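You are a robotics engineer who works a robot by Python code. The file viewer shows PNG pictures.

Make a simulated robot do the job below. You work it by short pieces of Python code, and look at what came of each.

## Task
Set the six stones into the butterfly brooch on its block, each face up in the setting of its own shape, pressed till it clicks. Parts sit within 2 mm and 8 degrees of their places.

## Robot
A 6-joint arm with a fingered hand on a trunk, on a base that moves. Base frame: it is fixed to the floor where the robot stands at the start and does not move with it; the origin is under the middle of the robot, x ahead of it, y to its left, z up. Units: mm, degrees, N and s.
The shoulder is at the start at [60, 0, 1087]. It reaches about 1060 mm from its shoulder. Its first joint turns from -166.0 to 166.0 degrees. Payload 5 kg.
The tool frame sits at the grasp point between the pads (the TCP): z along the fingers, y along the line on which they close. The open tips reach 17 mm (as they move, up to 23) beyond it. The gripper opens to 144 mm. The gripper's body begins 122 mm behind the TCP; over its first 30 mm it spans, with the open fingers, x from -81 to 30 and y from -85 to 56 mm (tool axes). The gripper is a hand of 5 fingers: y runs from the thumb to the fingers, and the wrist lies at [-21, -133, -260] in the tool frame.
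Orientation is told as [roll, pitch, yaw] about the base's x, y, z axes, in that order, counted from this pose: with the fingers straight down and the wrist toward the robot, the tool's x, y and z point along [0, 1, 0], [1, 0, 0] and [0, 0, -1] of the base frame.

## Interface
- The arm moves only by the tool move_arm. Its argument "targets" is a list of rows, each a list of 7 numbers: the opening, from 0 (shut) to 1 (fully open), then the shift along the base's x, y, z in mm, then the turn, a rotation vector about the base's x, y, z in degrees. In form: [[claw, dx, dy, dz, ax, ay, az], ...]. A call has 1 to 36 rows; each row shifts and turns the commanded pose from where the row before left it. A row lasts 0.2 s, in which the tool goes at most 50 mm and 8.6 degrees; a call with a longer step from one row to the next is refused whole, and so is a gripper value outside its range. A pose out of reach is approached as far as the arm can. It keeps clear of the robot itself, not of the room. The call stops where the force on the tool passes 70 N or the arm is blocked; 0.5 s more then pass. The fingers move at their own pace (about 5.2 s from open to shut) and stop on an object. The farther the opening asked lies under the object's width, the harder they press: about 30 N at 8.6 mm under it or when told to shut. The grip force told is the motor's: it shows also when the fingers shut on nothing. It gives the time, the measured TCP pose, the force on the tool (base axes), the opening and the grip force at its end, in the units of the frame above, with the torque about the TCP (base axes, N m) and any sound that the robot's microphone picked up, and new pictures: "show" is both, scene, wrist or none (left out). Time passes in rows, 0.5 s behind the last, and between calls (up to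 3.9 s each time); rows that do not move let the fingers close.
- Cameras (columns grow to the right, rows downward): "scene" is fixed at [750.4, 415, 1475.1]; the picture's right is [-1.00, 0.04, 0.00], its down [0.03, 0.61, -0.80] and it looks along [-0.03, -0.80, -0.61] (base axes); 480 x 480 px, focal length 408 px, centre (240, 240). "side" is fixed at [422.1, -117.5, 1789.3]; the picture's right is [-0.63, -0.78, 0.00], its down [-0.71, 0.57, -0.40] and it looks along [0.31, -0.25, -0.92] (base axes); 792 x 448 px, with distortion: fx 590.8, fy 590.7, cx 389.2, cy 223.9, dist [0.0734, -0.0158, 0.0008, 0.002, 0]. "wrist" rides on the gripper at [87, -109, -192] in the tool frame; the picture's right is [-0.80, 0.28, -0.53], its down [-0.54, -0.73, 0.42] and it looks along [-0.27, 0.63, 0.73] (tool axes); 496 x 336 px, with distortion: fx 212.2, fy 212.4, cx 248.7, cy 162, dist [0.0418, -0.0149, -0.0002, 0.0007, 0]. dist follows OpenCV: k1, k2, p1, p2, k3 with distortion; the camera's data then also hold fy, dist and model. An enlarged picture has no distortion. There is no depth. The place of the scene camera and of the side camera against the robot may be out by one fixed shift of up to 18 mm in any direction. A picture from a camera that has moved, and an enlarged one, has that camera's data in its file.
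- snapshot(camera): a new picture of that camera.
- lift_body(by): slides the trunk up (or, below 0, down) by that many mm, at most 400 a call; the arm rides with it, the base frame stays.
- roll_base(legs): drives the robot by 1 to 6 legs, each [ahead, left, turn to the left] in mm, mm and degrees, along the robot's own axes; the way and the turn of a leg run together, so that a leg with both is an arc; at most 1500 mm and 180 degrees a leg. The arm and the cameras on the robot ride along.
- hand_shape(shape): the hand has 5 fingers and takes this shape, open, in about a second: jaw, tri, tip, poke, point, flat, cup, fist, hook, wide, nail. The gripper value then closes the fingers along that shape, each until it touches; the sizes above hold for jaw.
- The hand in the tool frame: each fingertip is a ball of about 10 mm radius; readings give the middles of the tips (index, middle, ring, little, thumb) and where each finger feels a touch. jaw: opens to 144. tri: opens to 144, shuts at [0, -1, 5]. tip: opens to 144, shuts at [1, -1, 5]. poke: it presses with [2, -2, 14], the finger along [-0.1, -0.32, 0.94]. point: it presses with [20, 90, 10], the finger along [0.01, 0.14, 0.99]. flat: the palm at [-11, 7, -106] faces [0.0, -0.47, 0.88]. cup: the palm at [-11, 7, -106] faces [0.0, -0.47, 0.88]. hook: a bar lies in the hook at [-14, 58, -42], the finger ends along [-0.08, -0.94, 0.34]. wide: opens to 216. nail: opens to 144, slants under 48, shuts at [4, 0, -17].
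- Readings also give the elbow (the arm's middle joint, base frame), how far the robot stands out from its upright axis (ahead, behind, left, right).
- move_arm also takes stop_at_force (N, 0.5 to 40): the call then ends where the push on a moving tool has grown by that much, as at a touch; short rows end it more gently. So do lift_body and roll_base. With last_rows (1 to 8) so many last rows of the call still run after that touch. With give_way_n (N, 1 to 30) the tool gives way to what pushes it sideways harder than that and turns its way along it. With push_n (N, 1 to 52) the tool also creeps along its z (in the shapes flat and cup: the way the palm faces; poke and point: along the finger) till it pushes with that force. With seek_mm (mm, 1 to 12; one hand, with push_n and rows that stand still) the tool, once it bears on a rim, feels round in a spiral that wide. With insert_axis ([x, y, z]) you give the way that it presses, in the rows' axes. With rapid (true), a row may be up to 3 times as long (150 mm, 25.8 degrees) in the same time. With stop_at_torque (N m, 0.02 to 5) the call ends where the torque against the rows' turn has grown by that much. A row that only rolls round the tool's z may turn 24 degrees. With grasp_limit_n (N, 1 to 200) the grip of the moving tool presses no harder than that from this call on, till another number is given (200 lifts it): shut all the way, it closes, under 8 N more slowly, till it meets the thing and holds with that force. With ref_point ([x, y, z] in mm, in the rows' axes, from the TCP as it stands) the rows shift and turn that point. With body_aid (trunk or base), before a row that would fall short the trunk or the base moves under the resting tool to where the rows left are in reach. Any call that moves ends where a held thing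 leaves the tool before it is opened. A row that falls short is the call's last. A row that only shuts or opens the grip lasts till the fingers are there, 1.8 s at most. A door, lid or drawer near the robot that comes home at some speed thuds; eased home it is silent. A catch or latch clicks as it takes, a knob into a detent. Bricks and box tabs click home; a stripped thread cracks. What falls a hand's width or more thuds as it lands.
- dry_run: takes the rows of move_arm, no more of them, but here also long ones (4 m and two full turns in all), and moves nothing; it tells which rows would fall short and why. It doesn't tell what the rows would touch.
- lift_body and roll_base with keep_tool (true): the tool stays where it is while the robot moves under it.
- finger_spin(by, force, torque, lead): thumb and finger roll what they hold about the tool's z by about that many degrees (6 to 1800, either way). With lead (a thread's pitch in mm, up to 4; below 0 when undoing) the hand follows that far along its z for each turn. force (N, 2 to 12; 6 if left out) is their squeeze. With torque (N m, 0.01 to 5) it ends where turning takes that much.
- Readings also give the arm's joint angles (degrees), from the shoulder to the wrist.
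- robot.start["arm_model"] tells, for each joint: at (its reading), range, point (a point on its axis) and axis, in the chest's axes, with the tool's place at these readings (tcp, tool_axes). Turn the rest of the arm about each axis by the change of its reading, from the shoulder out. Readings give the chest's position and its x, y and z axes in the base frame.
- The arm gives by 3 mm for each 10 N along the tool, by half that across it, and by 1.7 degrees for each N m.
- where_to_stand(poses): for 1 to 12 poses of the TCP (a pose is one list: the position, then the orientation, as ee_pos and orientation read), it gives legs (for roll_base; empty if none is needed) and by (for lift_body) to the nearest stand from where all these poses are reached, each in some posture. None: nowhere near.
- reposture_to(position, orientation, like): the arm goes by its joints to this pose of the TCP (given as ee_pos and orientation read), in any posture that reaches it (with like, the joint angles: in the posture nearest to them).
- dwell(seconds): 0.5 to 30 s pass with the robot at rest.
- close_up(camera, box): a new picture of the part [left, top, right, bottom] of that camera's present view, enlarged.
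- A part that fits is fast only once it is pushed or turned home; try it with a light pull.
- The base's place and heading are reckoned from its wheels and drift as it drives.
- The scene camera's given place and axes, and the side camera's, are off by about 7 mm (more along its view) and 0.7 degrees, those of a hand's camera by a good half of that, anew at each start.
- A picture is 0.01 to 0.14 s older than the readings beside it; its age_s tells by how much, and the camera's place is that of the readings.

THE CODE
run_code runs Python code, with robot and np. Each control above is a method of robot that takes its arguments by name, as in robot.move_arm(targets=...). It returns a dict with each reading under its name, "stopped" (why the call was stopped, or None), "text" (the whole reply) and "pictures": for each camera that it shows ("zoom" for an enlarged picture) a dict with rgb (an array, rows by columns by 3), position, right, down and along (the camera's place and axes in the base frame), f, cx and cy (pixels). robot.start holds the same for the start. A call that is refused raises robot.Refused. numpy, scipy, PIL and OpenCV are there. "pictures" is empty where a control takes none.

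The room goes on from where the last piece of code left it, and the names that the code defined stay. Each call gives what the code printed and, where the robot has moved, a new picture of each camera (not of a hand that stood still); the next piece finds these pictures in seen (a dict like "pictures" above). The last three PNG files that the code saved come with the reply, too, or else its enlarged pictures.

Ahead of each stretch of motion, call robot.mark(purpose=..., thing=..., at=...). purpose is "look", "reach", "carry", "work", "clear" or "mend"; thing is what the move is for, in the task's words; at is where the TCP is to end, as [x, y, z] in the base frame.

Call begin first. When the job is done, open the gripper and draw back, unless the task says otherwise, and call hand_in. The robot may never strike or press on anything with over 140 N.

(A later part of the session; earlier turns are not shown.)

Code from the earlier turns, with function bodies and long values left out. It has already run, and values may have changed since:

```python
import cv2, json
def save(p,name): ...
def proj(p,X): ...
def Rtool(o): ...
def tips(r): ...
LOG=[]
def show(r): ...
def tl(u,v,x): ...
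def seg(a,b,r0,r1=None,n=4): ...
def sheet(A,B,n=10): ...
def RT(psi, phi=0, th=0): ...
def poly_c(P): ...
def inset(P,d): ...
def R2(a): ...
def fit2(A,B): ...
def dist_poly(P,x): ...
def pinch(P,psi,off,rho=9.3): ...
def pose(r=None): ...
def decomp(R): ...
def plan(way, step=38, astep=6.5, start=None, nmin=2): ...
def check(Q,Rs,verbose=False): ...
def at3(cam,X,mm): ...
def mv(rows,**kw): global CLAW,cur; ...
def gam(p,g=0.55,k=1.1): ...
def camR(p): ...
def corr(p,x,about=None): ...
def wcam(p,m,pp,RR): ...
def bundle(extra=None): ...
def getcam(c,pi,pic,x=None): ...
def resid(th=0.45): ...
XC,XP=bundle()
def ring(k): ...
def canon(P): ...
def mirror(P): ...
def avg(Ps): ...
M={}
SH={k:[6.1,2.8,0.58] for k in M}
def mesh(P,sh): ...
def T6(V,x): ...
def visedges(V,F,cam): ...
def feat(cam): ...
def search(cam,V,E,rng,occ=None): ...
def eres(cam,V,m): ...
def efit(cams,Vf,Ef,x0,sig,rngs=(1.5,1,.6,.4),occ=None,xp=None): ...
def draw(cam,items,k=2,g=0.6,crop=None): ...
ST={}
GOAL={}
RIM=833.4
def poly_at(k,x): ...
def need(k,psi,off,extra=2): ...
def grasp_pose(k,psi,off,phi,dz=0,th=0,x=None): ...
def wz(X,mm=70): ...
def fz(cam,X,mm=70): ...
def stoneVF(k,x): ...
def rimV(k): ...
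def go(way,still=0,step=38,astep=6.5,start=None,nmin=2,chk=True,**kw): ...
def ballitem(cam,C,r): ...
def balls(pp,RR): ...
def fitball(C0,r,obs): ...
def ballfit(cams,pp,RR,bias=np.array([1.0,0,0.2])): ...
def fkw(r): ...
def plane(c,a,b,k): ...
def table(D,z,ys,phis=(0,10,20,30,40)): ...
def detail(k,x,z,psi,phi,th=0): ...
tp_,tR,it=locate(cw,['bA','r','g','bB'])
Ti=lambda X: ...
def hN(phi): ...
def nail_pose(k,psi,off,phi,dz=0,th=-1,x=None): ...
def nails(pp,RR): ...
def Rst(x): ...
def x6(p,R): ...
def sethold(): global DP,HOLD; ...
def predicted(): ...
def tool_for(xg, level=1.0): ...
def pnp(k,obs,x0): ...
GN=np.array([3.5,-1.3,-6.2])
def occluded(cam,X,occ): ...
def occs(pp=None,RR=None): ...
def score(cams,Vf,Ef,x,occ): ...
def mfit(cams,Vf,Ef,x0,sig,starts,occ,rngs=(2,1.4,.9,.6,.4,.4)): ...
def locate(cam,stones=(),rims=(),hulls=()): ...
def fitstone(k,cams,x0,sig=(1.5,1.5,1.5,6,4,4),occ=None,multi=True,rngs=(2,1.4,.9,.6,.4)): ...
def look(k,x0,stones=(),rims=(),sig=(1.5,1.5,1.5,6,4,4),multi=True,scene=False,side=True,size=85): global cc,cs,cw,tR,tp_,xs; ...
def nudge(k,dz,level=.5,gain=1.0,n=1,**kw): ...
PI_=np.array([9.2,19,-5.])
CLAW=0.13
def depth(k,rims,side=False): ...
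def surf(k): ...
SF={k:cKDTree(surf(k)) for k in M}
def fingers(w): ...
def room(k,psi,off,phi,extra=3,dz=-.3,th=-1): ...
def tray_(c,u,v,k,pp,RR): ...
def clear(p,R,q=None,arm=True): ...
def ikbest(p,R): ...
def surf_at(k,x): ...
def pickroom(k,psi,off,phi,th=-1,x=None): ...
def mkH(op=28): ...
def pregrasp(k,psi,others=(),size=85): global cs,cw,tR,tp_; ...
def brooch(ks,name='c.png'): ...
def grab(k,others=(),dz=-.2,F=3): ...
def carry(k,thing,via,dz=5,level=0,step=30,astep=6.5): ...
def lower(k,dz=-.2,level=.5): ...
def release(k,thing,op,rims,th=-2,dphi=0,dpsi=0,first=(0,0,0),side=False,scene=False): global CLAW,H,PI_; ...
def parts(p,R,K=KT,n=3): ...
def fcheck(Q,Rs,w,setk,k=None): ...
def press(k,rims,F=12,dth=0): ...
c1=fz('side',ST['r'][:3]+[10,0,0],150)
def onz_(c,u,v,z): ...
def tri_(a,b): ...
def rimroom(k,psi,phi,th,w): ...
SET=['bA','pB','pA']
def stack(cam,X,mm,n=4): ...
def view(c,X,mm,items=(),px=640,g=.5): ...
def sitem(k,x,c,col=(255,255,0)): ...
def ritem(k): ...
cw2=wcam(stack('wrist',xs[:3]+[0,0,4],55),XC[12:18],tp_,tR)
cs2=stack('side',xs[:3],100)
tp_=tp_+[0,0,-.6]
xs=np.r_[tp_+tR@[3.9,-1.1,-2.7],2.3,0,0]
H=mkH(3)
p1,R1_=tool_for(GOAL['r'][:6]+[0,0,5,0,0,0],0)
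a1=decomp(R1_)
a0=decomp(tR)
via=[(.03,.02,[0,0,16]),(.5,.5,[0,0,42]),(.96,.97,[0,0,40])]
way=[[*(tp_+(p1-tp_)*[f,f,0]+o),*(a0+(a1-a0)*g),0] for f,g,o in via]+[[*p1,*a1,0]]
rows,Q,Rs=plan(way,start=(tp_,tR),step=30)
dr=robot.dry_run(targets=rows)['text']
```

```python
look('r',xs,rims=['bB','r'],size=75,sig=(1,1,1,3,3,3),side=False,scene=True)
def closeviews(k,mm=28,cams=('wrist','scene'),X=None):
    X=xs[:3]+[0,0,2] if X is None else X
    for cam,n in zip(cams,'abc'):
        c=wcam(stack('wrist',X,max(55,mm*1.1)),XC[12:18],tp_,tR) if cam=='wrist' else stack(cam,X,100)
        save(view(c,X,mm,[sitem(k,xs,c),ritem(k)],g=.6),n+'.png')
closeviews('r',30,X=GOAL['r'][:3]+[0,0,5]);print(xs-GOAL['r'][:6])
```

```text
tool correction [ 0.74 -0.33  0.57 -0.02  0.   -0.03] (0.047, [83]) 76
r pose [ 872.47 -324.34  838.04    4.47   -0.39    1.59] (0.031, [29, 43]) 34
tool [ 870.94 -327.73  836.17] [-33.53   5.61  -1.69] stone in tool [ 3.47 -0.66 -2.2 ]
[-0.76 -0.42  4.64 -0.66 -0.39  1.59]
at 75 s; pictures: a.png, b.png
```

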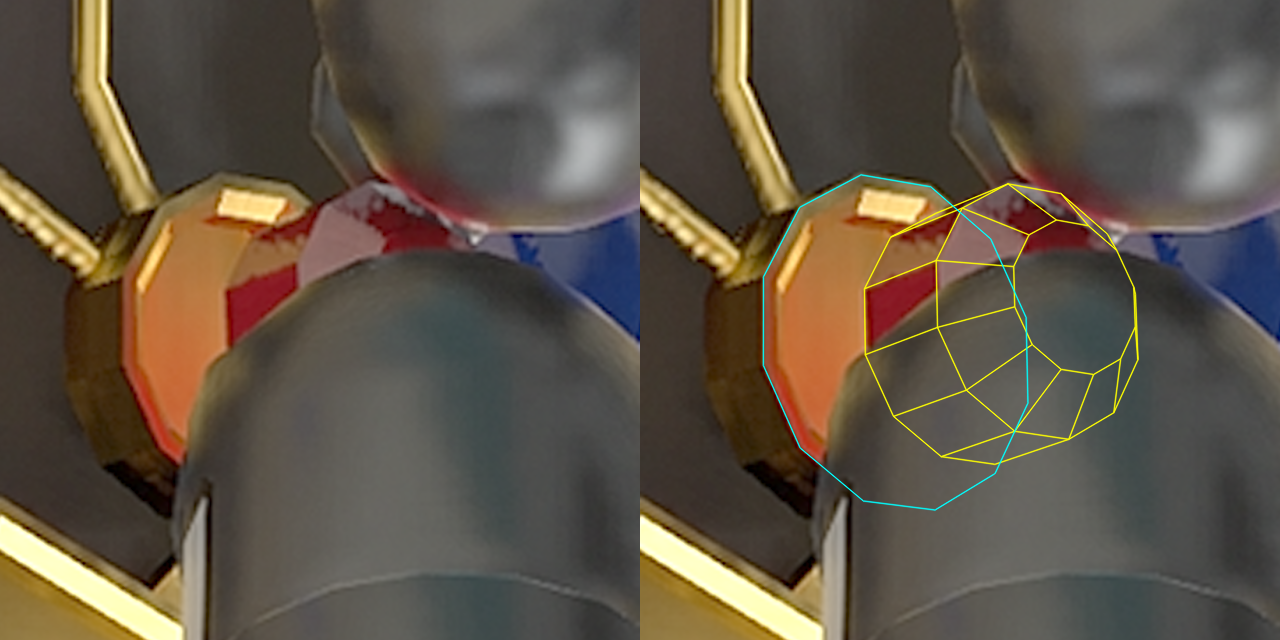

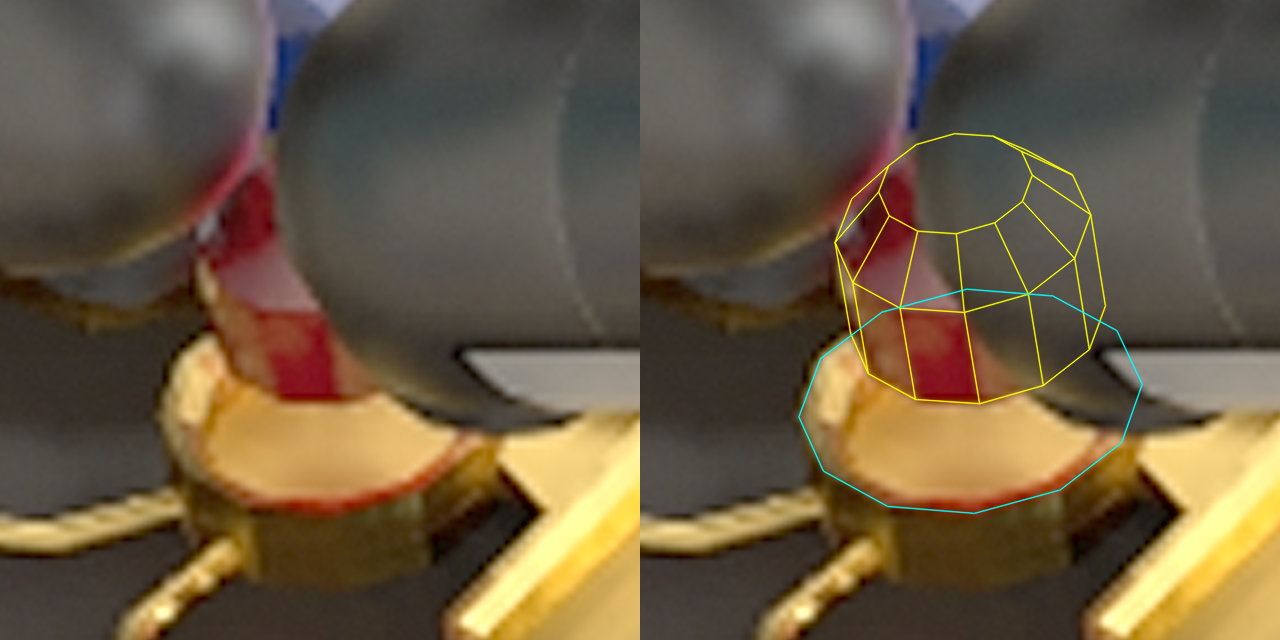

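```python
lower('r',dz=-.7,level=.3)
look('r',GOAL['r'][:6]+[0,0,-.7,0,0,1],rims=['bB','r'],size=75,sig=(1,1,1,2,2,2),side=False,scene=True)
closeviews('r',30,X=GOAL['r'][:3]+[0,0,3]);print(xs-GOAL['r'][:6])
```

```text
lower [ 0.82  0.4  -5.36] [ 0.13 -0.47  0.66]
{'stopped': None, 'clock': 76.4, 'ee_pos': [871.8, -326.5, 829.6], 'orientation': [-5.6, 1.2, -33.0], 'wrist_force': [-0.1, -1.0, 0.7], 'moment': [0.03, -0.03, -0.02], 'gripper_width': 2.6, 'gripper_force': 2.7}
{'fingertips': [[4.8, 11.6, -15.6], [-12.2, -4.3, -73.0], [-34.7, -9.1, -85.6], [-51.9, -9.9, -94.3], [2.5, -14.1, -16.6]], 'touch': [[1.8, 4.2, -5.7], None, None, None, [2.0, -7.0, -6.8]], 'joint angles': [9.3, 34.7, 0.0, 99.9, -60.7, 25.5, 62.3], 'elbow': [450.3, -202.0, 1353.5], "joints allow a turn about the tool's z of": [110.0, -10.0], 'robot x, y, heading': [161.9, -166.0, -0.2], 'chest position': [161.3, -165.6, 1086.6]}
tool correction [-0.46 -0.59  1.07 -0.01 -0.01 -0.02] (0.025, [68]) 64
r pose [ 872.86 -322.72  833.14    3.66    1.26   -0.22] (0.04, [38, 46]) 31
tool [ 871.34 -327.09  830.67] [-33.02   5.61  -1.19] stone in tool [ 4.23 -1.15 -2.87]
[-0.36  1.21 -0.26 -1.47  1.26 -0.22]
at 76 s; pictures: scene, wrist, side, a.png, b.png
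```

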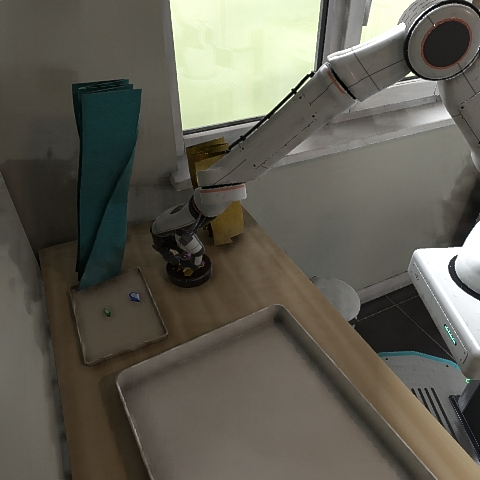

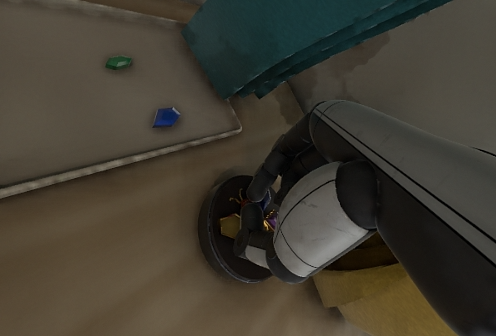

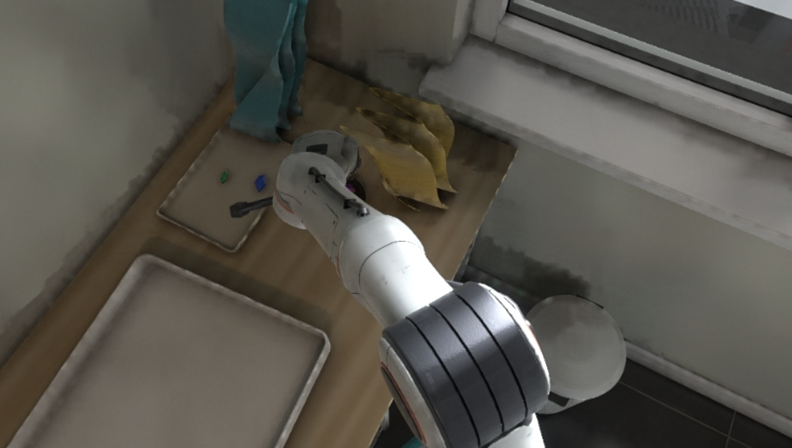

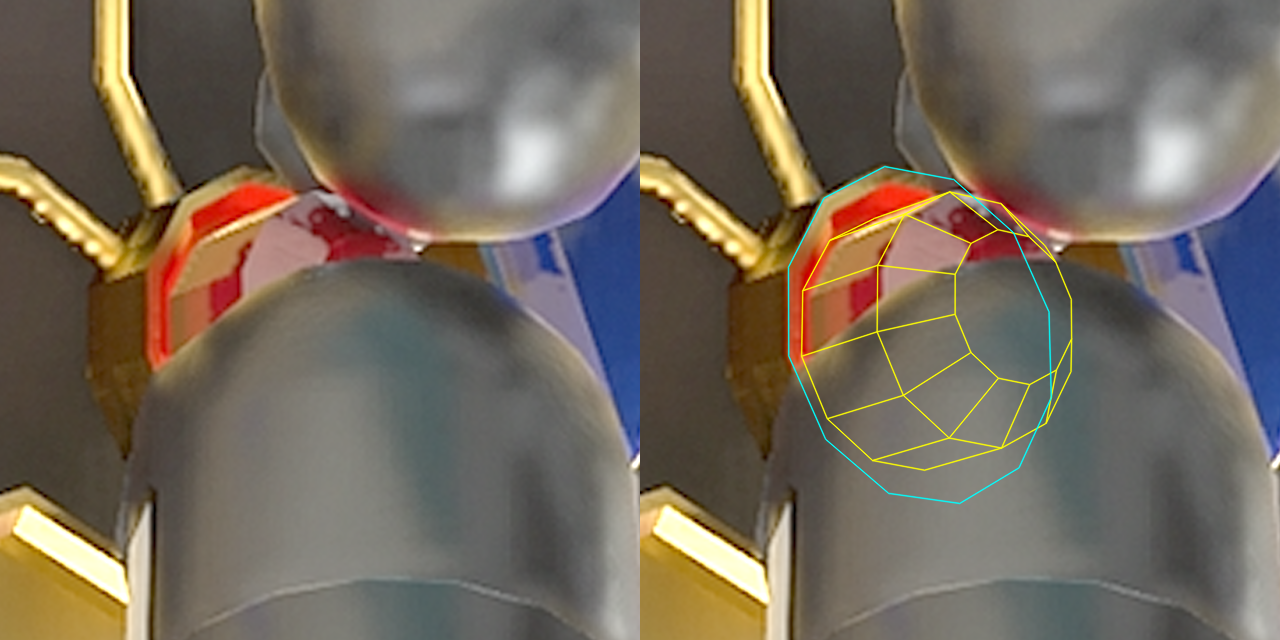

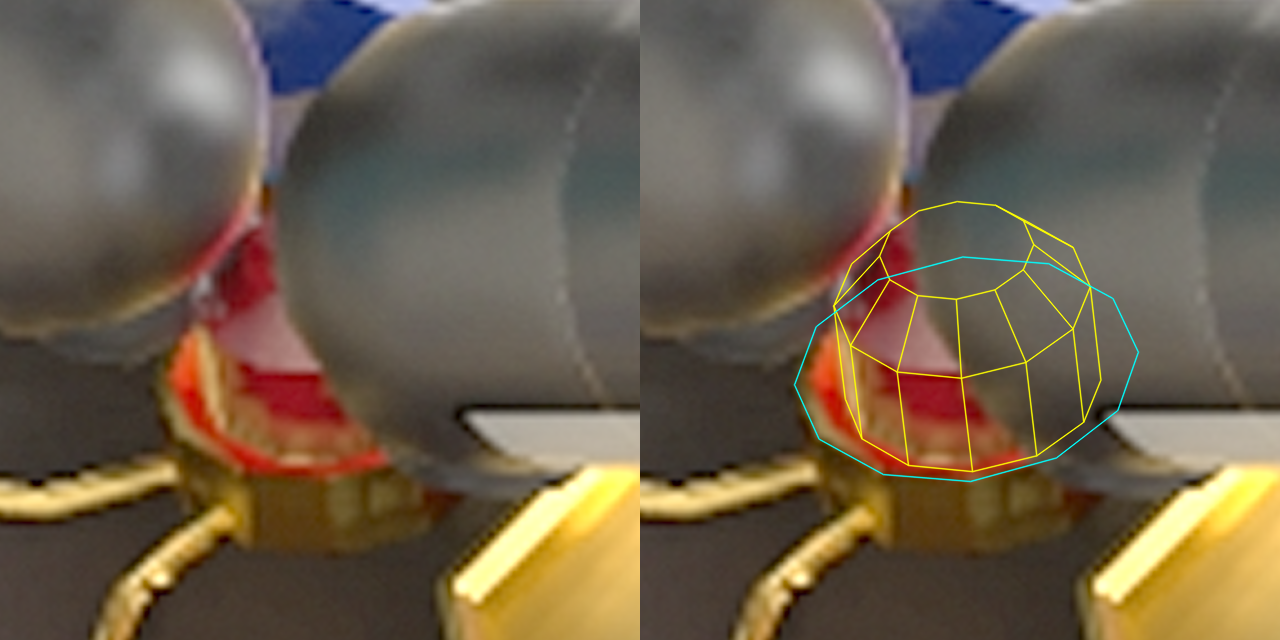

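```python
for r_ in LOG[-34:]:
    if r_.get('touch') and r_['gripper_force']<1: print(r_['clock'],r_['gripper_width'],r_['orientation'],decomp(Rtool(r_['orientation'])),r_['fingertips'][0],r_['touch'],r_['wrist_force'],r_.get('heard'))
for w in(11.5,15,18,22,26):
    S=fingers(w);X=S[:,:3]@tR.T+tp_;print(w,{j:round(float((SF[j].query(X)[0]-S[:,3]).min()),1) for j in SET})
```

```text
30.6 41.5 [-19.0, 0.2, -69.8] [-69.8  19.   -0.2] [2.8, 32.5, -16.4] [[5.1, 25.1, -9.6], None, None, None, None] [0.4, -0.8, 0.5] None
40.1 17.9 [-14.6, 1.6, -81.8] [-81.8  14.6  -1.6] [4.3, 20.2, -15.2] [[9.8, 13.8, -4.9], None, None, None, None] [-0.7, 0.2, 3.9] snap
51.9 16.9 [-24.0, 1.7, -67.7] [-67.7  24.   -1.7] [4.3, 18.9, -16.7] [[8.5, 13.1, -4.7], None, None, None, None] [-0.6, 0.6, 2.0] snap
56.4 17.6 [-38.8, 1.4, 1.9] [ 1.9 38.8 -1.4] [4.3, 18.9, -16.7] [[3.2, 46.4, -26.0], None, None, None, None] [-0.6, 0.8, 3.2] None
67.3 18.0 [-27.4, 4.4, -50.2] [-50.2  27.4  -4.4] [3.8, 19.2, -16.2] [[8.8, 12.7, -4.8], None, None, None, None] [-1.9, -1.2, 2.8] snap
11.5 {'bA': 0.9, 'pB': 11.1, 'pA': 23.3}
15 {'bA': -0.2, 'pB': 11.7, 'pA': 24.1}
18 {'bA': -0.6, 'pB': 11.9, 'pA': 24.8}
22 {'bA': -0.2, 'pB': 11.5, 'pA': 25.8}
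26 {'bA': -0.1, 'pB': 11.3, 'pA': 26.9}
at 76 s; pictures: none, as the robot has not moved
```

```python
def release(k,thing,op,rims,th=-2,dphi=0,dpsi=0,first=(0,0,0),side=False,scene=False):
    global CLAW,H,PI_
    PI_=np.array([9.0,13.3+(op-.12)*72,-4.8]);H=mkH(op*144);a0=decomp(tR);a1=np.array([a0[0]+dpsi,a0[1]+dphi,th])
    p=np.array([*GOAL[k][:2],RIM-1.4+8.5+2.5])-RT(*a1)@PI_
    robot.mark(purpose='work',thing=thing,at=list(p-[0,0,3.5]))
    CLAW=op;st=tp_+first
    rows,Q,Rs=plan([[*(st+(p-st)*[.12,.12,.9]),*(a0*.8+a1*.2),op],[*p,*a1,op]],start=(st,tR),step=10,nmin=3);check(Q,Rs)
    mv([[op,*first,0,0,0],[op,0,0,0,0,0,0]]+rows)
    look(k,GOAL[k][:6]-[0,0,1.5,0,0,0],rims=rims,size=75,sig=(.1,.1,1.2,3,4,4),side=side,scene=scene);print('rel',xs-GOAL[k][:6],'nail',tp_+tR@PI_-GOAL[k][:3])
release('r','red stone',.075,['bB','r'],th=-2.5,dphi=8,first=(0,0,.4),scene=True)
closeviews('r',34,X=GOAL['r'][:3]+[0,0,4])
```

```text
{'y': 18.9, 't': 47.1, 'w': 244.7, 'b': 163.0, 'e': 0.0} 3 rows
{'stopped': None, 'clock': 78.7, 'ee_pos': [859.6, -327.1, 841.9], 'orientation': [-13.3, 2.7, -33.0], 'wrist_force': [-1.0, -0.5, -0.8], 'moment': [0.02, 0.0, 0.0], 'gripper_width': 11.6, 'gripper_force': 0.1}
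{'fingertips': [[4.0, 17.0, -15.1], [-12.7, -7.2, -66.6], [-35.5, -10.1, -79.7], [-51.2, -12.1, -86.9], [2.9, -17.5, -17.8]], 'joint angles': [6.4, 34.7, 0.0, 98.0, -63.3, 35.9, 56.3], 'elbow': [451.9, -193.2, 1353.2], "joints allow a turn about the tool's z of": [100.0, -20.0], 'robot x, y, heading': [161.9, -166.0, -0.2], 'chest position': [161.4, -165.5, 1086.6]}
tool correction [-0.04  0.72  0.14 -0.04 -0.01 -0.03] (0.013, [104]) 91
r pose [ 873.14 -323.89  832.27    5.93    0.1    -0.53] (0.039, [121, 111]) 96
tool [ 859.56 -326.38  842.04] [-33.03  13.33  -2.67] stone in tool [11.38 10.47  6.86]
rel [-0.09  0.04 -1.13  0.8   0.1  -0.53] nail [ 0.23  0.27 10.77]
at 79 s; pictures: scene, wrist, side, a.png, b.png
```

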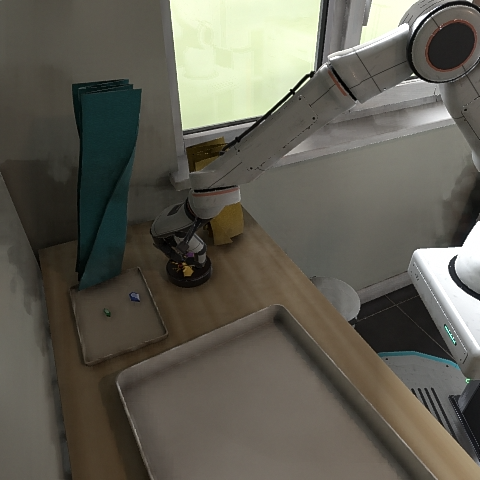

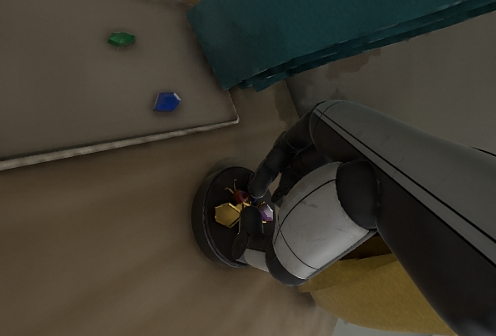

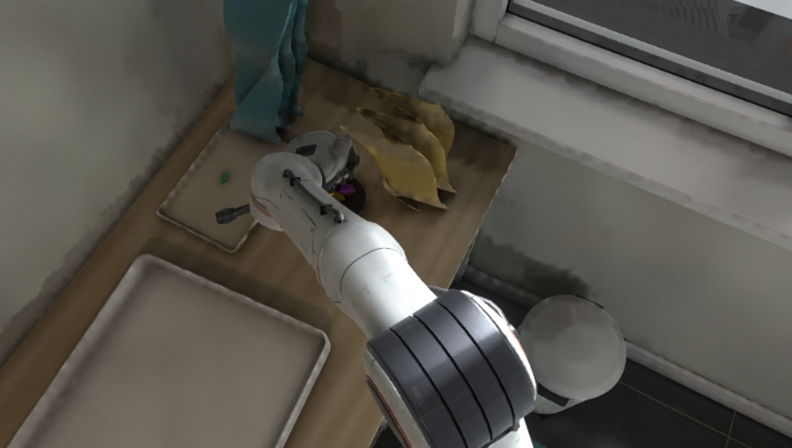

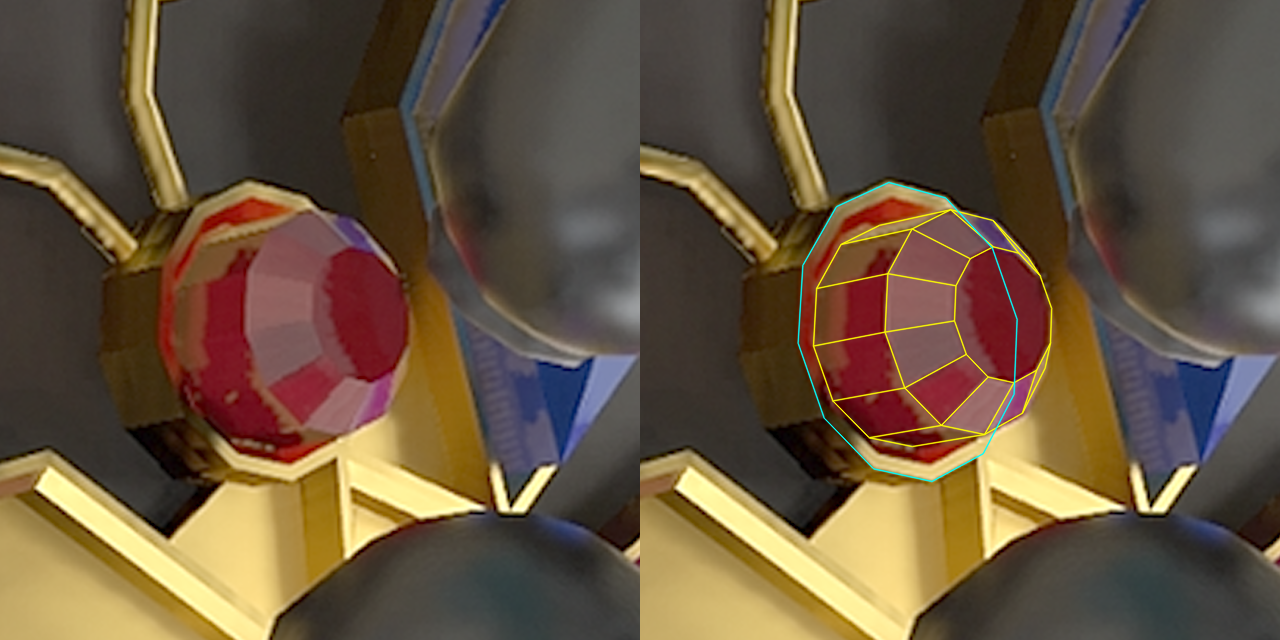

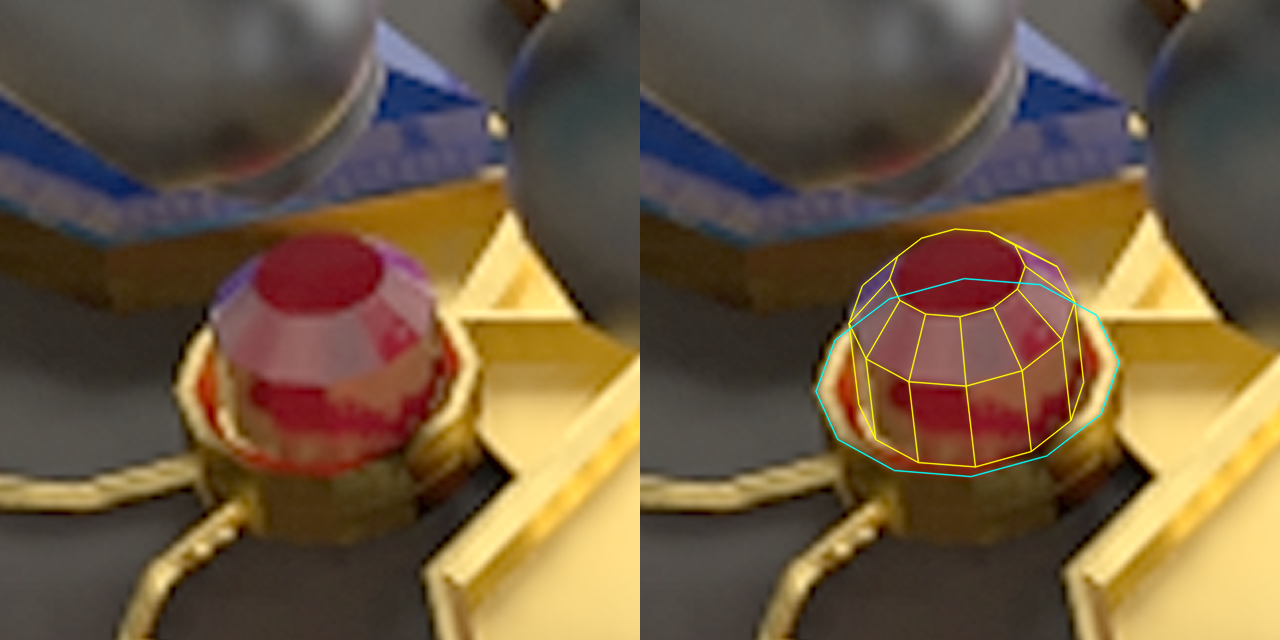

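```python
PI_=np.array([8.8,10.6,-4.8])
press('r',['bB','r'],F=12)
closeviews('r',34,X=GOAL['r'][:3]+[0,0,4])
```

```text
{'stopped': "stopped in row 9: the force on the tool changed by as much as was asked; the commanded pose now lies on the row's line, as far along as the tool got", 'clock': 81.0, 'ee_pos': [859.6, -326.9, 836.4], 'orientation': [-13.0, 2.1, -33.1], 'wrist_force': [-0.2, -1.1, 4.8], 'moment': [0.02, -0.04, -0.01], 'gripper_width': 10.5, 'gripper_force': 0.1}
{'fingertips': [[4.4, 15.9, -16.4], [-12.7, -7.2, -66.6], [-35.5, -10.1, -79.7], [-51.2, -12.1, -86.9], [2.9, -17.5, -17.8]], 'touch': [[9.8, 10.6, -4.8], None, None, None, None], 'joint angles': [6.4, 35.2, 0.0, 98.2, -64.7, 35.2, 58.4], 'elbow': [456.3, -193.6, 1354.0], "joints allow a turn about the tool's z of": [100.0, -10.0], 'robot x, y, heading': [161.9, -166.0, -0.2], 'chest position': [161.1, -165.5, 1086.6], 'heard': 'snap', 'stopped in row 9': "the force on the tool changed by as much as was asked; the commanded pose now lies on the row's line, as far along as the tool got"}
HEARD snap
tool correction [ 0.74  0.08  0.54 -0.03 -0.   -0.05] (0.023, [91]) 83
r pose [ 873.24 -323.92  830.83    5.15    1.38    0.38] (0.033, [120]) 54
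tool [ 860.34 -326.82  836.94] [-33.15  13.02  -2.08] stone in tool [10.54  9.44  3.49]
rel [ 0.01  0.   -2.57  0.02  1.38  0.38]
at 81 s; pictures: scene, wrist, side, a.png, b.png
```

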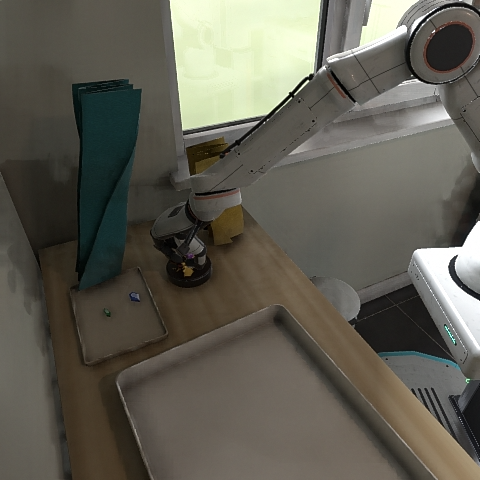

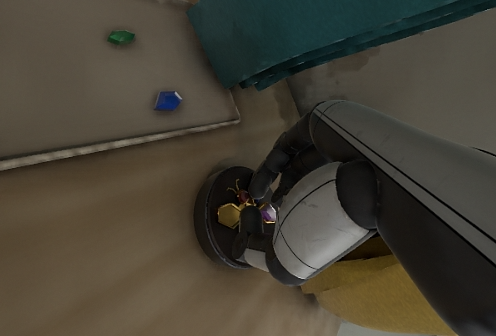

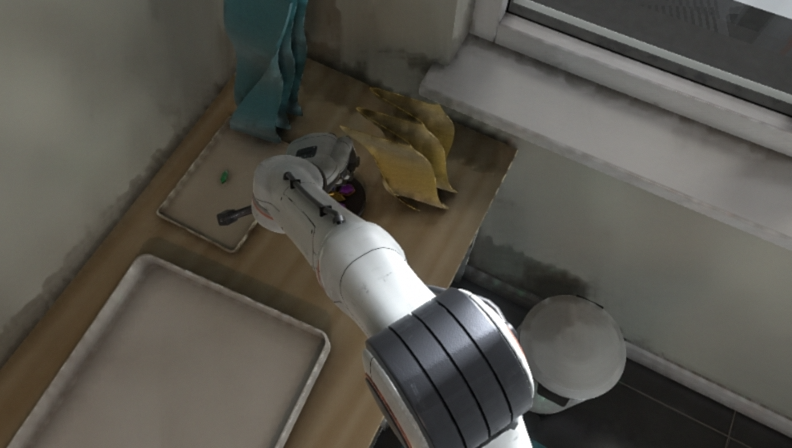

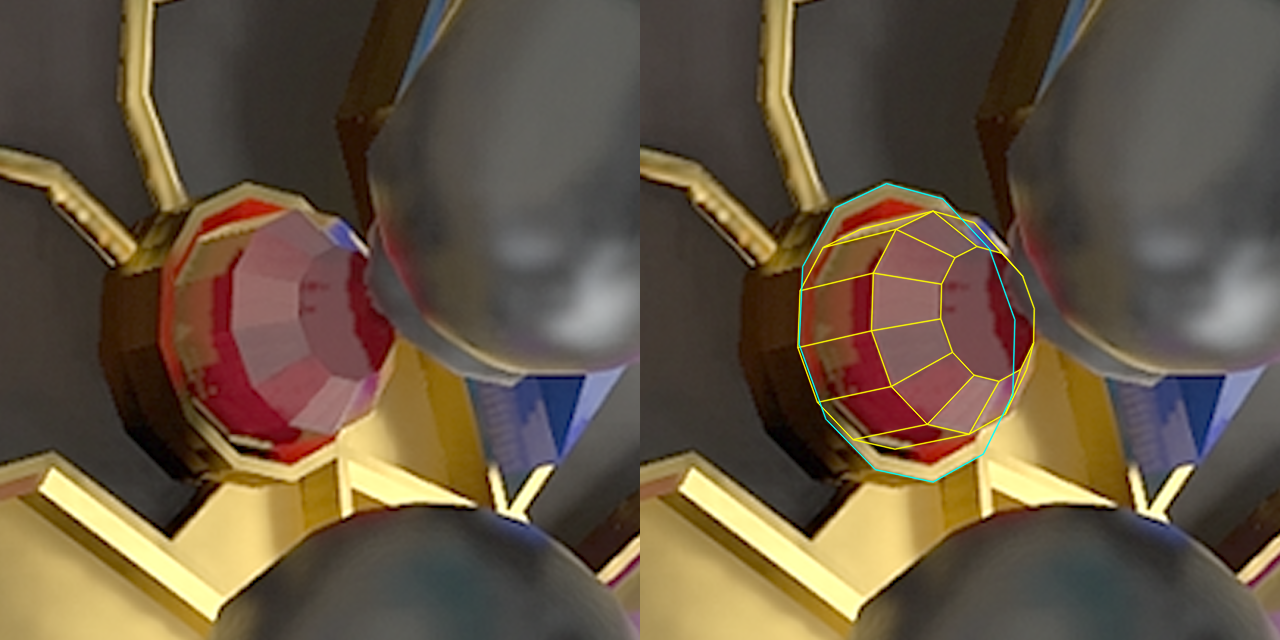

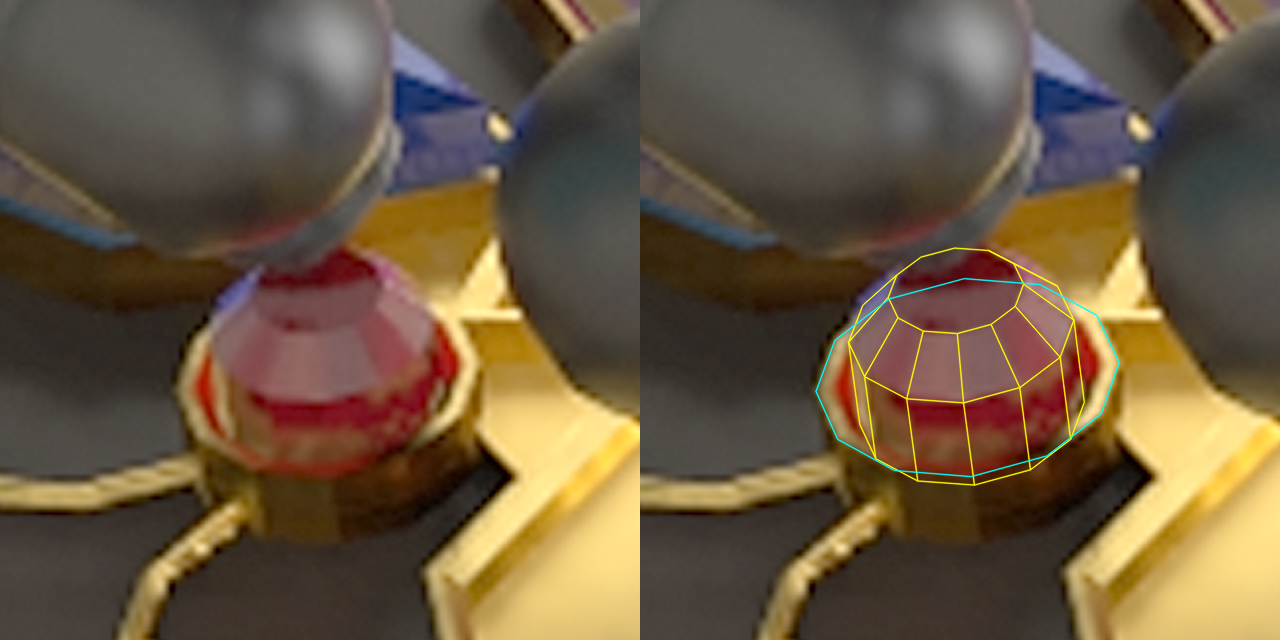

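```python
SET.append('r');LEFT=['g','bB'];H=mkH(3)
print(M['g'],SH['g'])
def room2(k,psi,off,phi,h,dz=0,th=-1,extra=(0,2.5,5)):
    dev,w,com,out=pinch(poly_at(k,GOAL[k]),psi,off,rho=6.8);c=(out[0][0]+out[1][0])/2;R=RT(psi,phi,th)
    p=np.array([*c,RIM+h+dz])-R@GN;res=[]
    for e in extra:
        S=fingers(np.linalg.norm(out[0][0]-out[1][0])-13.6+e);X=S[:,:3]@R.T+p
        res.append({j:round(float((SF[j].query(X)[0]-S[:,3]).min()),1) for j in SET})
    q=ikbest(p,R);d,q=clear(p,R,q)
    print(k,psi,off,phi,'dev %.0f com %.1f'%(dev,com),{j:[r[j] for r in res] for j in SET if min(r[j] for r in res)<2},'y%d t%d'%(d['y'],d['t']),q[4:].round(0))
for phi in(3,8,14,20):
    for off in(-3,-1.5,0,1.5,3):
        room2('g',-54,off,phi,3.8)
H=mkH(9)
for phi in(3,8,14,20): pickroom('g',39.8,0,phi)
```

```text
[[ 13.92   0.  ]
 [  6.93   4.91]
 [ -6.93   4.91]
 [-13.92   0.  ]
 [ -6.93  -4.91]
 [  6.93  -4.91]] [5.7, 2.8, 0.6]
g -54 -3 3 dev 0 com 3.0 {'pB': [-1.6, -1.7, -1.7], 'pA': [-0.9, -1.1, -1.2]} y-8 t82 [-66.  38.  80.]
g -54 -1.5 3 dev 0 com 1.5 {'pB': [-1.0, -1.1, -1.0], 'pA': [-0.3, -0.4, -0.4]} y-7 t81 [-66.  38.  80.]
g -54 0 3 dev 0 com 0.0 {'pB': [-0.3, -0.3, -0.4], 'pA': [-0.4, -0.3, -0.3]} y-6 t80 [-66.  38.  80.]
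g -54 1.5 3 dev 0 com 1.5 {'bA': [1.3, 1.4, 1.5], 'pB': [-0.3, -0.4, -0.4], 'pA': [-0.6, -0.4, -0.3]} y-5 t79 [-65.  39.  80.]
g -54 3 3 dev 0 com 3.0 {'bA': [-0.2, -0.0, -0.0], 'pB': [-0.5, -0.3, -0.3], 'pA': [-0.5, -0.4, -0.3]} y-4 t77 [-65.  39.  80.]
g -54 -3 8 dev 0 com 3.0 {'pB': [-1.3, -1.4, -1.4], 'pA': [-0.6, -0.8, -0.9]} y-1 t74 [-66.  45.  74.]
g -54 -1.5 8 dev 0 com 1.5 {'pB': [-0.6, -0.6, -0.6], 'pA': [-0.3, -0.4, -0.5]} y0 t73 [-66.  45.  74.]
g -54 0 8 dev 0 com 0.0 {'bA': [1.9, 1.9, 2.0], 'pB': [-0.3, -0.5, -0.4], 'pA': [-0.3, -0.4, -0.6]} y1 t72 [-66.  45.  74.]
g -54 1.5 8 dev 0 com 1.5 {'bA': [1.1, 1.1, 1.2], 'pB': [-0.4, -0.4, -0.6], 'pA': [-0.3, -0.4, -0.4]} y3 t70 [-66.  45.  74.]
g -54 3 8 dev 0 com 3.0 {'bA': [0.0, 0.2, 0.2], 'pB': [-0.4, -0.4, -0.4], 'pA': [-0.4, -0.5, -0.5]} y4 t69 [-66.  46.  74.]
g -54 -3 14 dev 0 com 3.0 {'pB': [-1.0, -1.0, -1.0], 'pA': [-0.4, -0.5, -0.5]} y9 t65 [-67.  53.  68.]
g -54 -1.5 14 dev 0 com 1.5 {'bA': [1.9, 2.0, 2.0], 'pB': [-0.3, -0.5, -0.3], 'pA': [-0.4, -0.5, -0.5]} y11 t64 [-67.  53.  68.]
g -54 0 14 dev 0 com 0.0 {'bA': [1.1, 1.1, 1.2], 'pB': [-0.6, -0.6, -0.4], 'pA': [-0.5, -0.4, -0.3]} y12 t63 [-67.  53.  68.]
g -54 1.5 14 dev 0 com 1.5 {'bA': [0.4, 0.3, 0.3], 'pB': [-0.4, -0.5, -0.5], 'pA': [-0.5, -0.6, -0.6]} y14 t61 [-67.  53.  68.]
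g -54 3 14 dev 0 com 3.0 {'bA': [-0.2, -0.4, -0.4], 'pB': [-0.0, 0.1, 0.2], 'pA': [-0.0, -0.1, -0.1]} y15 t60 [-67.  54.  68.]
g -54 -3 20 dev 0 com 3.0 {'bA': [1.9, 1.9, 2.0], 'pB': [-0.7, -0.7, -0.6], 'pA': [-0.4, -0.4, -0.5]} y21 t57 [-69.  61.  62.]
g -54 -1.5 20 dev 0 com 1.5 {'bA': [1.1, 1.1, 1.1], 'pB': [-0.6, -0.6, -0.4], 'pA': [-0.3, -0.4, -0.4]} y22 t55 [-69.  61.  62.]
g -54 0 20 dev 0 com 0.0 {'bA': [0.3, 0.3, 0.3], 'pB': [-0.5, -0.5, -0.6], 'pA': [-0.5, -0.5, -0.4]} y24 t54 [-69.  61.  62.]
g -54 1.5 20 dev 0 com 1.5 {'bA': [-0.4, -0.5, -0.5], 'pB': [-0.1, -0.2, -0.2], 'pA': [0.0, -0.1, -0.1]} y25 t53 [-69.  61.  62.]
g -54 3 20 dev 0 com 3.0 {'bA': [-0.9, -1.1, -1.3], 'pB': [0.6, 0.7, 0.8], 'pA': [0.7, 0.6, 0.6]} y26 t51 [-69.  62.  62.]
pick g 39.8 0 3 dev 0 {} {'y': 25, 't': -9, 'w': 46, 'b': 166, 'e': 0} [ 10.  66.   0.  48.  22.  53. -87.]
pick g 39.8 0 8 dev 0 {} {'y': 38, 't': 10, 'w': 47, 'b': 159, 'e': 0} [  9.  62.   0.  55.  25.  45. -88.]
pick g 39.8 0 14 dev 0 {} {'y': 51, 't': 28, 'w': 48, 'b': 139, 'e': 0} [  8.  58.   0.  63.  29.  35. -89.]
pick g 39.8 0 20 dev 0 {} {'y': 67, 't': 35, 'w': 50, 'b': 117, 'e': 0} [  6.  55.   0.  69.  33.  25. -92.]
at 81 s; pictures: none, as the robot has not moved
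```

```python
def needlift(k,psi,off,phi,h,th=-1,extra=(0,2.5,5)):
    dev,w,com,out=pinch(poly_at(k,GOAL[k]),psi,off,rho=6.8);c=(out[0][0]+out[1][0])/2;R=RT(psi,phi,th)
    p=np.array([*c,RIM+h])-R@GN;res={}
    for j in SET:
        res[j]=[]
        for e in extra:
            S=fingers(np.linalg.norm(out[0][0]-out[1][0])-13.6+e);X=S[:,:3]@R.T+p
            for dz in np.arange(6,-2.1,-.2):
                if (SF[j].query(X+[0,0,dz])[0]-S[:,3]).min()<0: break
            res[j].append(round(float(dz+.2),1))
    print(k,psi,off,phi,h,'dev %.0f'%dev,{j:v for j,v in res.items() if max(v)>-1.5})
for phi in(12,16,20):
    for off in(0,1.5,3,4.5):
        needlift('g',-54,off,phi,4.2)
# top-view sketch
im=np.full((900,900,3),255,np.uint8);s=9;to=lambda P:np.c_[450+(P[:,0]-853)*s,450-(P[:,1]+338)*s].astype(np.int32)
for j in M:
    cv2.polylines(im,[to(poly_at(j,GOAL[j]))],True,(0,0,0),2);cv2.polylines(im,[to(rimV(j))],True,(200,160,0),1)
R=RT(-54,16,-1);c=GOAL['g'][:2]+R2(-54)@[0,3];p=np.array([*c,RIM+4.2])-R@GN;S=fingers(9.8);X=S[:,:3]@R.T+p
for x,r_ in zip(to(X),S[:,3]): cv2.circle(im,tuple(x.tolist()),int(r_*s),(255,0,0) if r_<1 else (150,150,255),1)
save(im,'a.png')
```

```text
g -54 0 12 4.2 dev 0 {'pB': [1.4, 1.4, 1.2], 'pA': [1.8, 1.8, 1.8]}
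g -54 1.5 12 4.2 dev 0 {'bA': [-1.0, -1.0, -1.0], 'pB': [0.8, 0.8, 0.8], 'pA': [0.6, 1.0, 1.0]}
g -54 3 12 4.2 dev 0 {'bA': [1.0, -0.2, -0.2], 'pB': [-0.0, -0.2, -0.2], 'pA': [-0.0, -0.0, -0.0]}
g -54 4.5 12 4.2 dev 0 {'bA': [1.8, 1.8, 1.8], 'pB': [-1.0, -1.2, -1.4], 'pA': [-1.0, -1.0, -1.0]}
g -54 0 16 4.2 dev 0 {'bA': [-1.4, -1.4, -1.4], 'pB': [1.0, 0.8, 0.8], 'pA': [1.2, 1.4, 1.4]}
g -54 1.5 16 4.2 dev 0 {'bA': [-0.4, -0.4, -0.4], 'pB': [0.4, 0.4, 0.4], 'pA': [0.2, 0.2, 0.6]}
g -54 3 16 4.2 dev 0 {'bA': [1.2, 0.4, 0.6], 'pB': [-0.6, -0.8, -0.8], 'pA': [-0.6, -0.4, -0.4]}
g -54 4.5 16 4.2 dev 0 {'bA': [2.0, 2.2, 2.2]}
g -54 0 20 4.2 dev 0 {'bA': [-0.6, -0.6, -0.6], 'pB': [0.4, 0.4, 0.4], 'pA': [0.6, 0.8, 0.8]}
g -54 1.5 20 4.2 dev 0 {'bA': [-0.0, 0.2, 0.2], 'pB': [-0.2, -0.2, -0.2], 'pA': [-0.4, -0.2, -0.0]}
g -54 3 20 4.2 dev 0 {'bA': [0.8, 1.0, 1.0], 'pB': [-1.2, -1.2, -1.2], 'pA': [-1.2, -1.0, -1.0]}
g -54 4.5 20 4.2 dev 0 {'bA': [2.4, 2.6, 2.4]}
at 81 s; pictures: a.png
```

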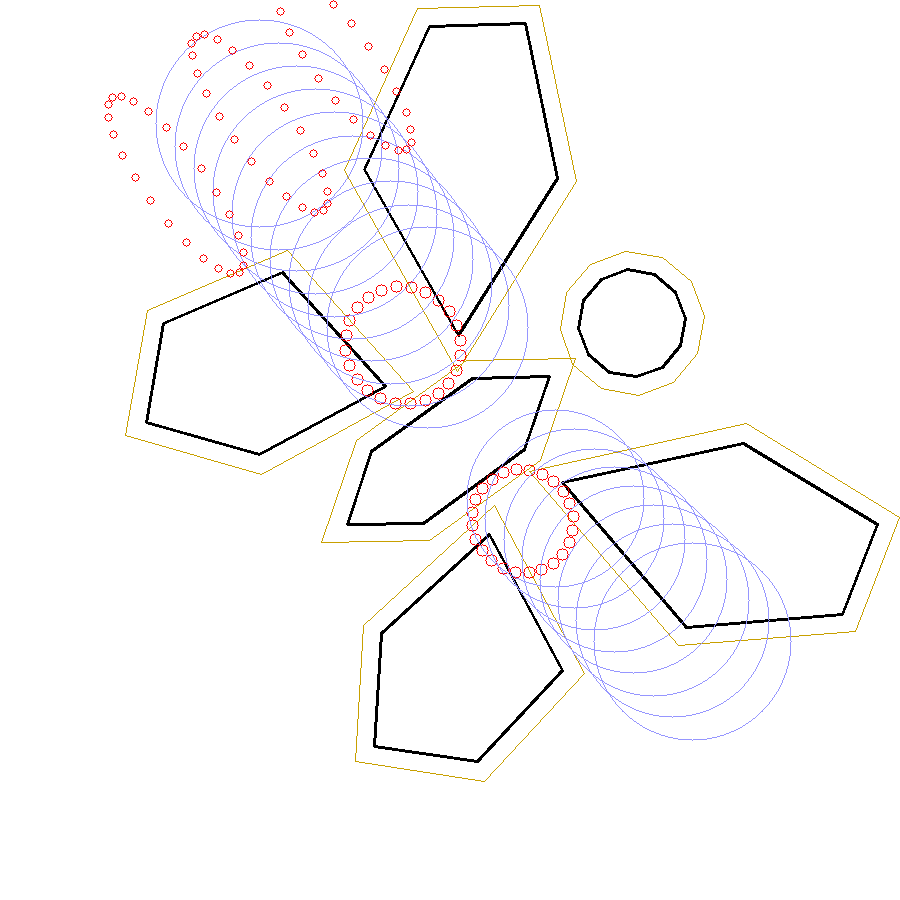

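```python
psi,phi,th=39.8,19,-1
H=mkH(11)
gp=nail_pose('g',psi,1.5,phi,dz=3.7-hN(phi));print(gp)
a0=decomp(tR)
way=[[*(tp_+[4,7,13]),a0[0]+1,a0[1],a0[2],CLAW],[940,-245,860,0,14,-1.5,CLAW],[*(gp+[-9,-2,23]),psi-2,phi-.3,th,CLAW],[*(gp+[0,0,5]),psi,phi,th,CLAW]]
rows,Q,Rs=plan(way,start=(tp_,tR),step=34,astep=7);check(Q,Rs,True);fcheck(Q[1:],Rs[1:],20,SET)
print(robot.dry_run(targets=rows)['text'])
```

```text
pinch dev 0.1 width 9.8 com 1.5
[1033.5  -208.    804.72]
[ 860. -327.  837.] {'y': 29, 't': 51, 'w': 246, 'b': 160, 'e': 0} [  6.  35.   0.  98. -65.  35.  59.]
[ 862. -324.  843.] {'y': 30, 't': 49, 'w': 244, 'b': 165, 'e': 0} [  6.  34.   0.  98. -64.  36.  57.]
[ 864. -320.  850.] {'y': 32, 't': 47, 'w': 242, 'b': 167, 'e': 0} [  6.  34.   0.  98. -63.  36.  56.]
[ 868. -314.  852.] {'y': 37, 't': 44, 'w': 238, 'b': 165, 'e': 0} [  5.  34.   0.  98. -62.  36.  55.]
[ 875. -305.  854.] {'y': 46, 't': 39, 'w': 227, 'b': 162, 'e': 0} [  5.  34.   0.  97. -61.  34.  52.]
[ 885. -294.  856.] {'y': 56, 't': 33, 'w': 213, 'b': 159, 'e': 0} [  4.  34.   0.  96. -60.  32.  49.]
[ 898. -281.  858.] {'y': 68, 't': 35, 'w': 196, 'b': 155, 'e': 0} [  4.  35.   0.  96. -57.  29.  44.]
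[ 912. -267.  859.] {'y': 80, 't': 32, 'w': 176, 'b': 152, 'e': 0} [  4.  35.   0.  94. -52.  26.  36.]
[ 927. -254.  860.] {'y': 91, 't': 28, 'w': 155, 'b': 151, 'e': 0} [  4.  36.   0.  92. -45.  23.  26.]
[ 940. -245.  860.] {'y': 93, 't': 27, 'w': 138, 'b': 152, 'e': 0} [  4.  38.   0.  91. -36.  20.  13.]
[ 953. -238.  859.] {'y': 92, 't': 26, 'w': 122, 'b': 154, 'e': 0} [  4.  39.   0.  88. -24.  18.  -3.]
[ 967. -231.  856.] {'y': 87, 't': 25, 'w': 107, 'b': 156, 'e': 0} [  5.  41.   0.  86. -10.  18. -22.]
[ 981. -225.  852.] {'y': 82, 't': 25, 'w': 94, 'b': 158, 'e': 0} [  5.  43.   0.  83.   4.  18. -42.]
[ 993. -220.  847.] {'y': 77, 't': 25, 'w': 82, 'b': 152, 'e': 0} [  5.  45.   0.  80.  15.  20. -59.]
[1005. -216.  842.] {'y': 74, 't': 27, 'w': 73, 'b': 148, 'e': 0} [  6.  47.   0.  77.  22.  22. -72.]
[1014. -213.  836.] {'y': 70, 't': 31, 'w': 65, 'b': 144, 'e': 0} [  6.  49.   0.  75.  27.  24. -80.]
[1022. -211.  830.] {'y': 67, 't': 33, 'w': 59, 'b': 140, 'e': 0} [  6.  51.   0.  72.  29.  26. -85.]
[1027. -209.  824.] {'y': 67, 't': 34, 'w': 54, 'b': 136, 'e': 0} [  6.  53.   0.  71.  30.  27. -88.]
[1031. -208.  816.] {'y': 67, 't': 34, 'w': 51, 'b': 130, 'e': 0} [  6.  54.   0.  69.  31.  27. -89.]
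[1034. -208.  810.] {'y': 66, 't': 35, 'w': 49, 'b': 125, 'e': 0} [  6.  55.   0.  68.  31.  27. -91.]
{'y': 29.0, 't': 25.0, 'w': 48.9, 'b': 124.9, 'e': 0.0} 19 rows
{'bA': 11.4, 'pB': 16.0, 'pA': 23.6, 'r': 6.8, 'g_tray': 5.7, 'bB_tray': 15.1}
every row is in reach
fingertips at the last pose, as now bent (base frame): [[1039.0, -190.0, 820.0], [1022.0, -202.0, 874.0], [1031.0, -219.0, 893.0], [1037.0, -229.0, 906.0], [1014.0, -212.0, 823.0]]
at 81 s; pictures: scene, wrist, side
```

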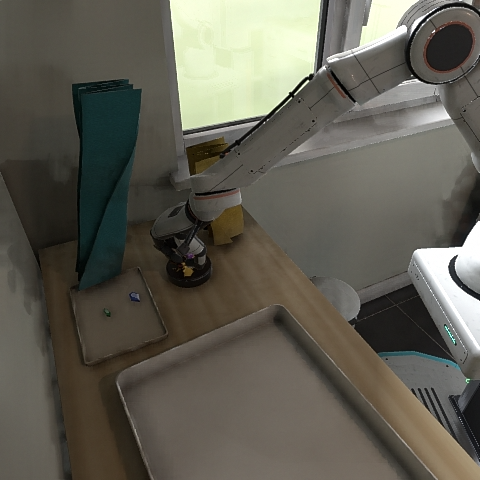

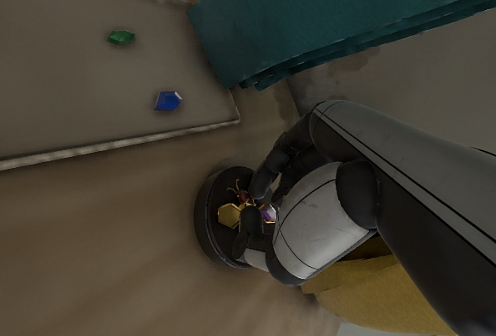

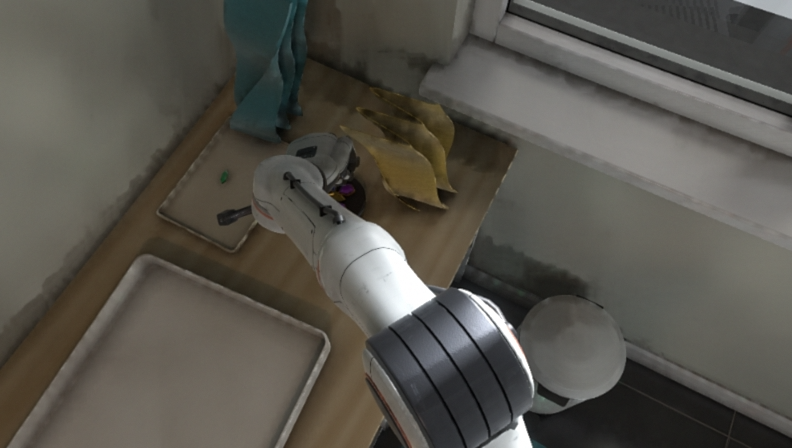

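```python
way[1]=[942,-235,858,0,14,-1.5,CLAW]
rows,Q,Rs=plan(way,start=(tp_,tR),step=34,astep=7);check(Q,Rs);fcheck(Q[1:],Rs[1:],20,SET)
robot.mark(purpose='reach',thing='green stone',at=list(gp))
mv(rows)
pregrasp('g',psi,(),85)
```

```text
{'y': 29.0, 't': 26.9, 'w': 48.9, 'b': 124.9, 'e': 0.0} 19 rows
{'bA': 11.4, 'pB': 16.1, 'pA': 23.6, 'r': 6.9, 'g_tray': 5.7, 'bB_tray': 15.1}
{'stopped': None, 'clock': 85.3, 'ee_pos': [1031.9, -207.2, 807.8], 'orientation': [-19.3, 1.3, 39.9], 'wrist_force': [0.9, 0.1, 0.5], 'moment': [-0.02, -0.03, 0.02], 'gripper_width': 11.1, 'gripper_force': 0.0}
{'fingertips': [[5.4, 15.8, -15.9], [-11.4, -4.9, -67.1], [-35.5, -10.1, -79.7], [-51.2, -12.1, -86.9], [2.9, -17.5, -17.8]], 'joint angles': [6.2, 54.9, 0.0, 68.7, 30.7, 26.6, -90.0], 'elbow': [529.8, -198.7, 1258.7], "joints allow a turn about the tool's z of": [10.0, -40.0], 'robot x, y, heading': [161.9, -166.0, -0.2], 'chest position': [161.9, -165.4, 1086.6]}
tool correction [-0.51  0.11  0.71 -0.   -0.    0.  ] (0.013, [51]) 27
true [1031.39 -207.09  808.51] [39.9 19.3 -1.3] to go [ 2.11 -0.91 -3.79] along/lateral [ 1.04 -2.05]
at 85 s; pictures: scene, wrist, side, a.png, b.png
```

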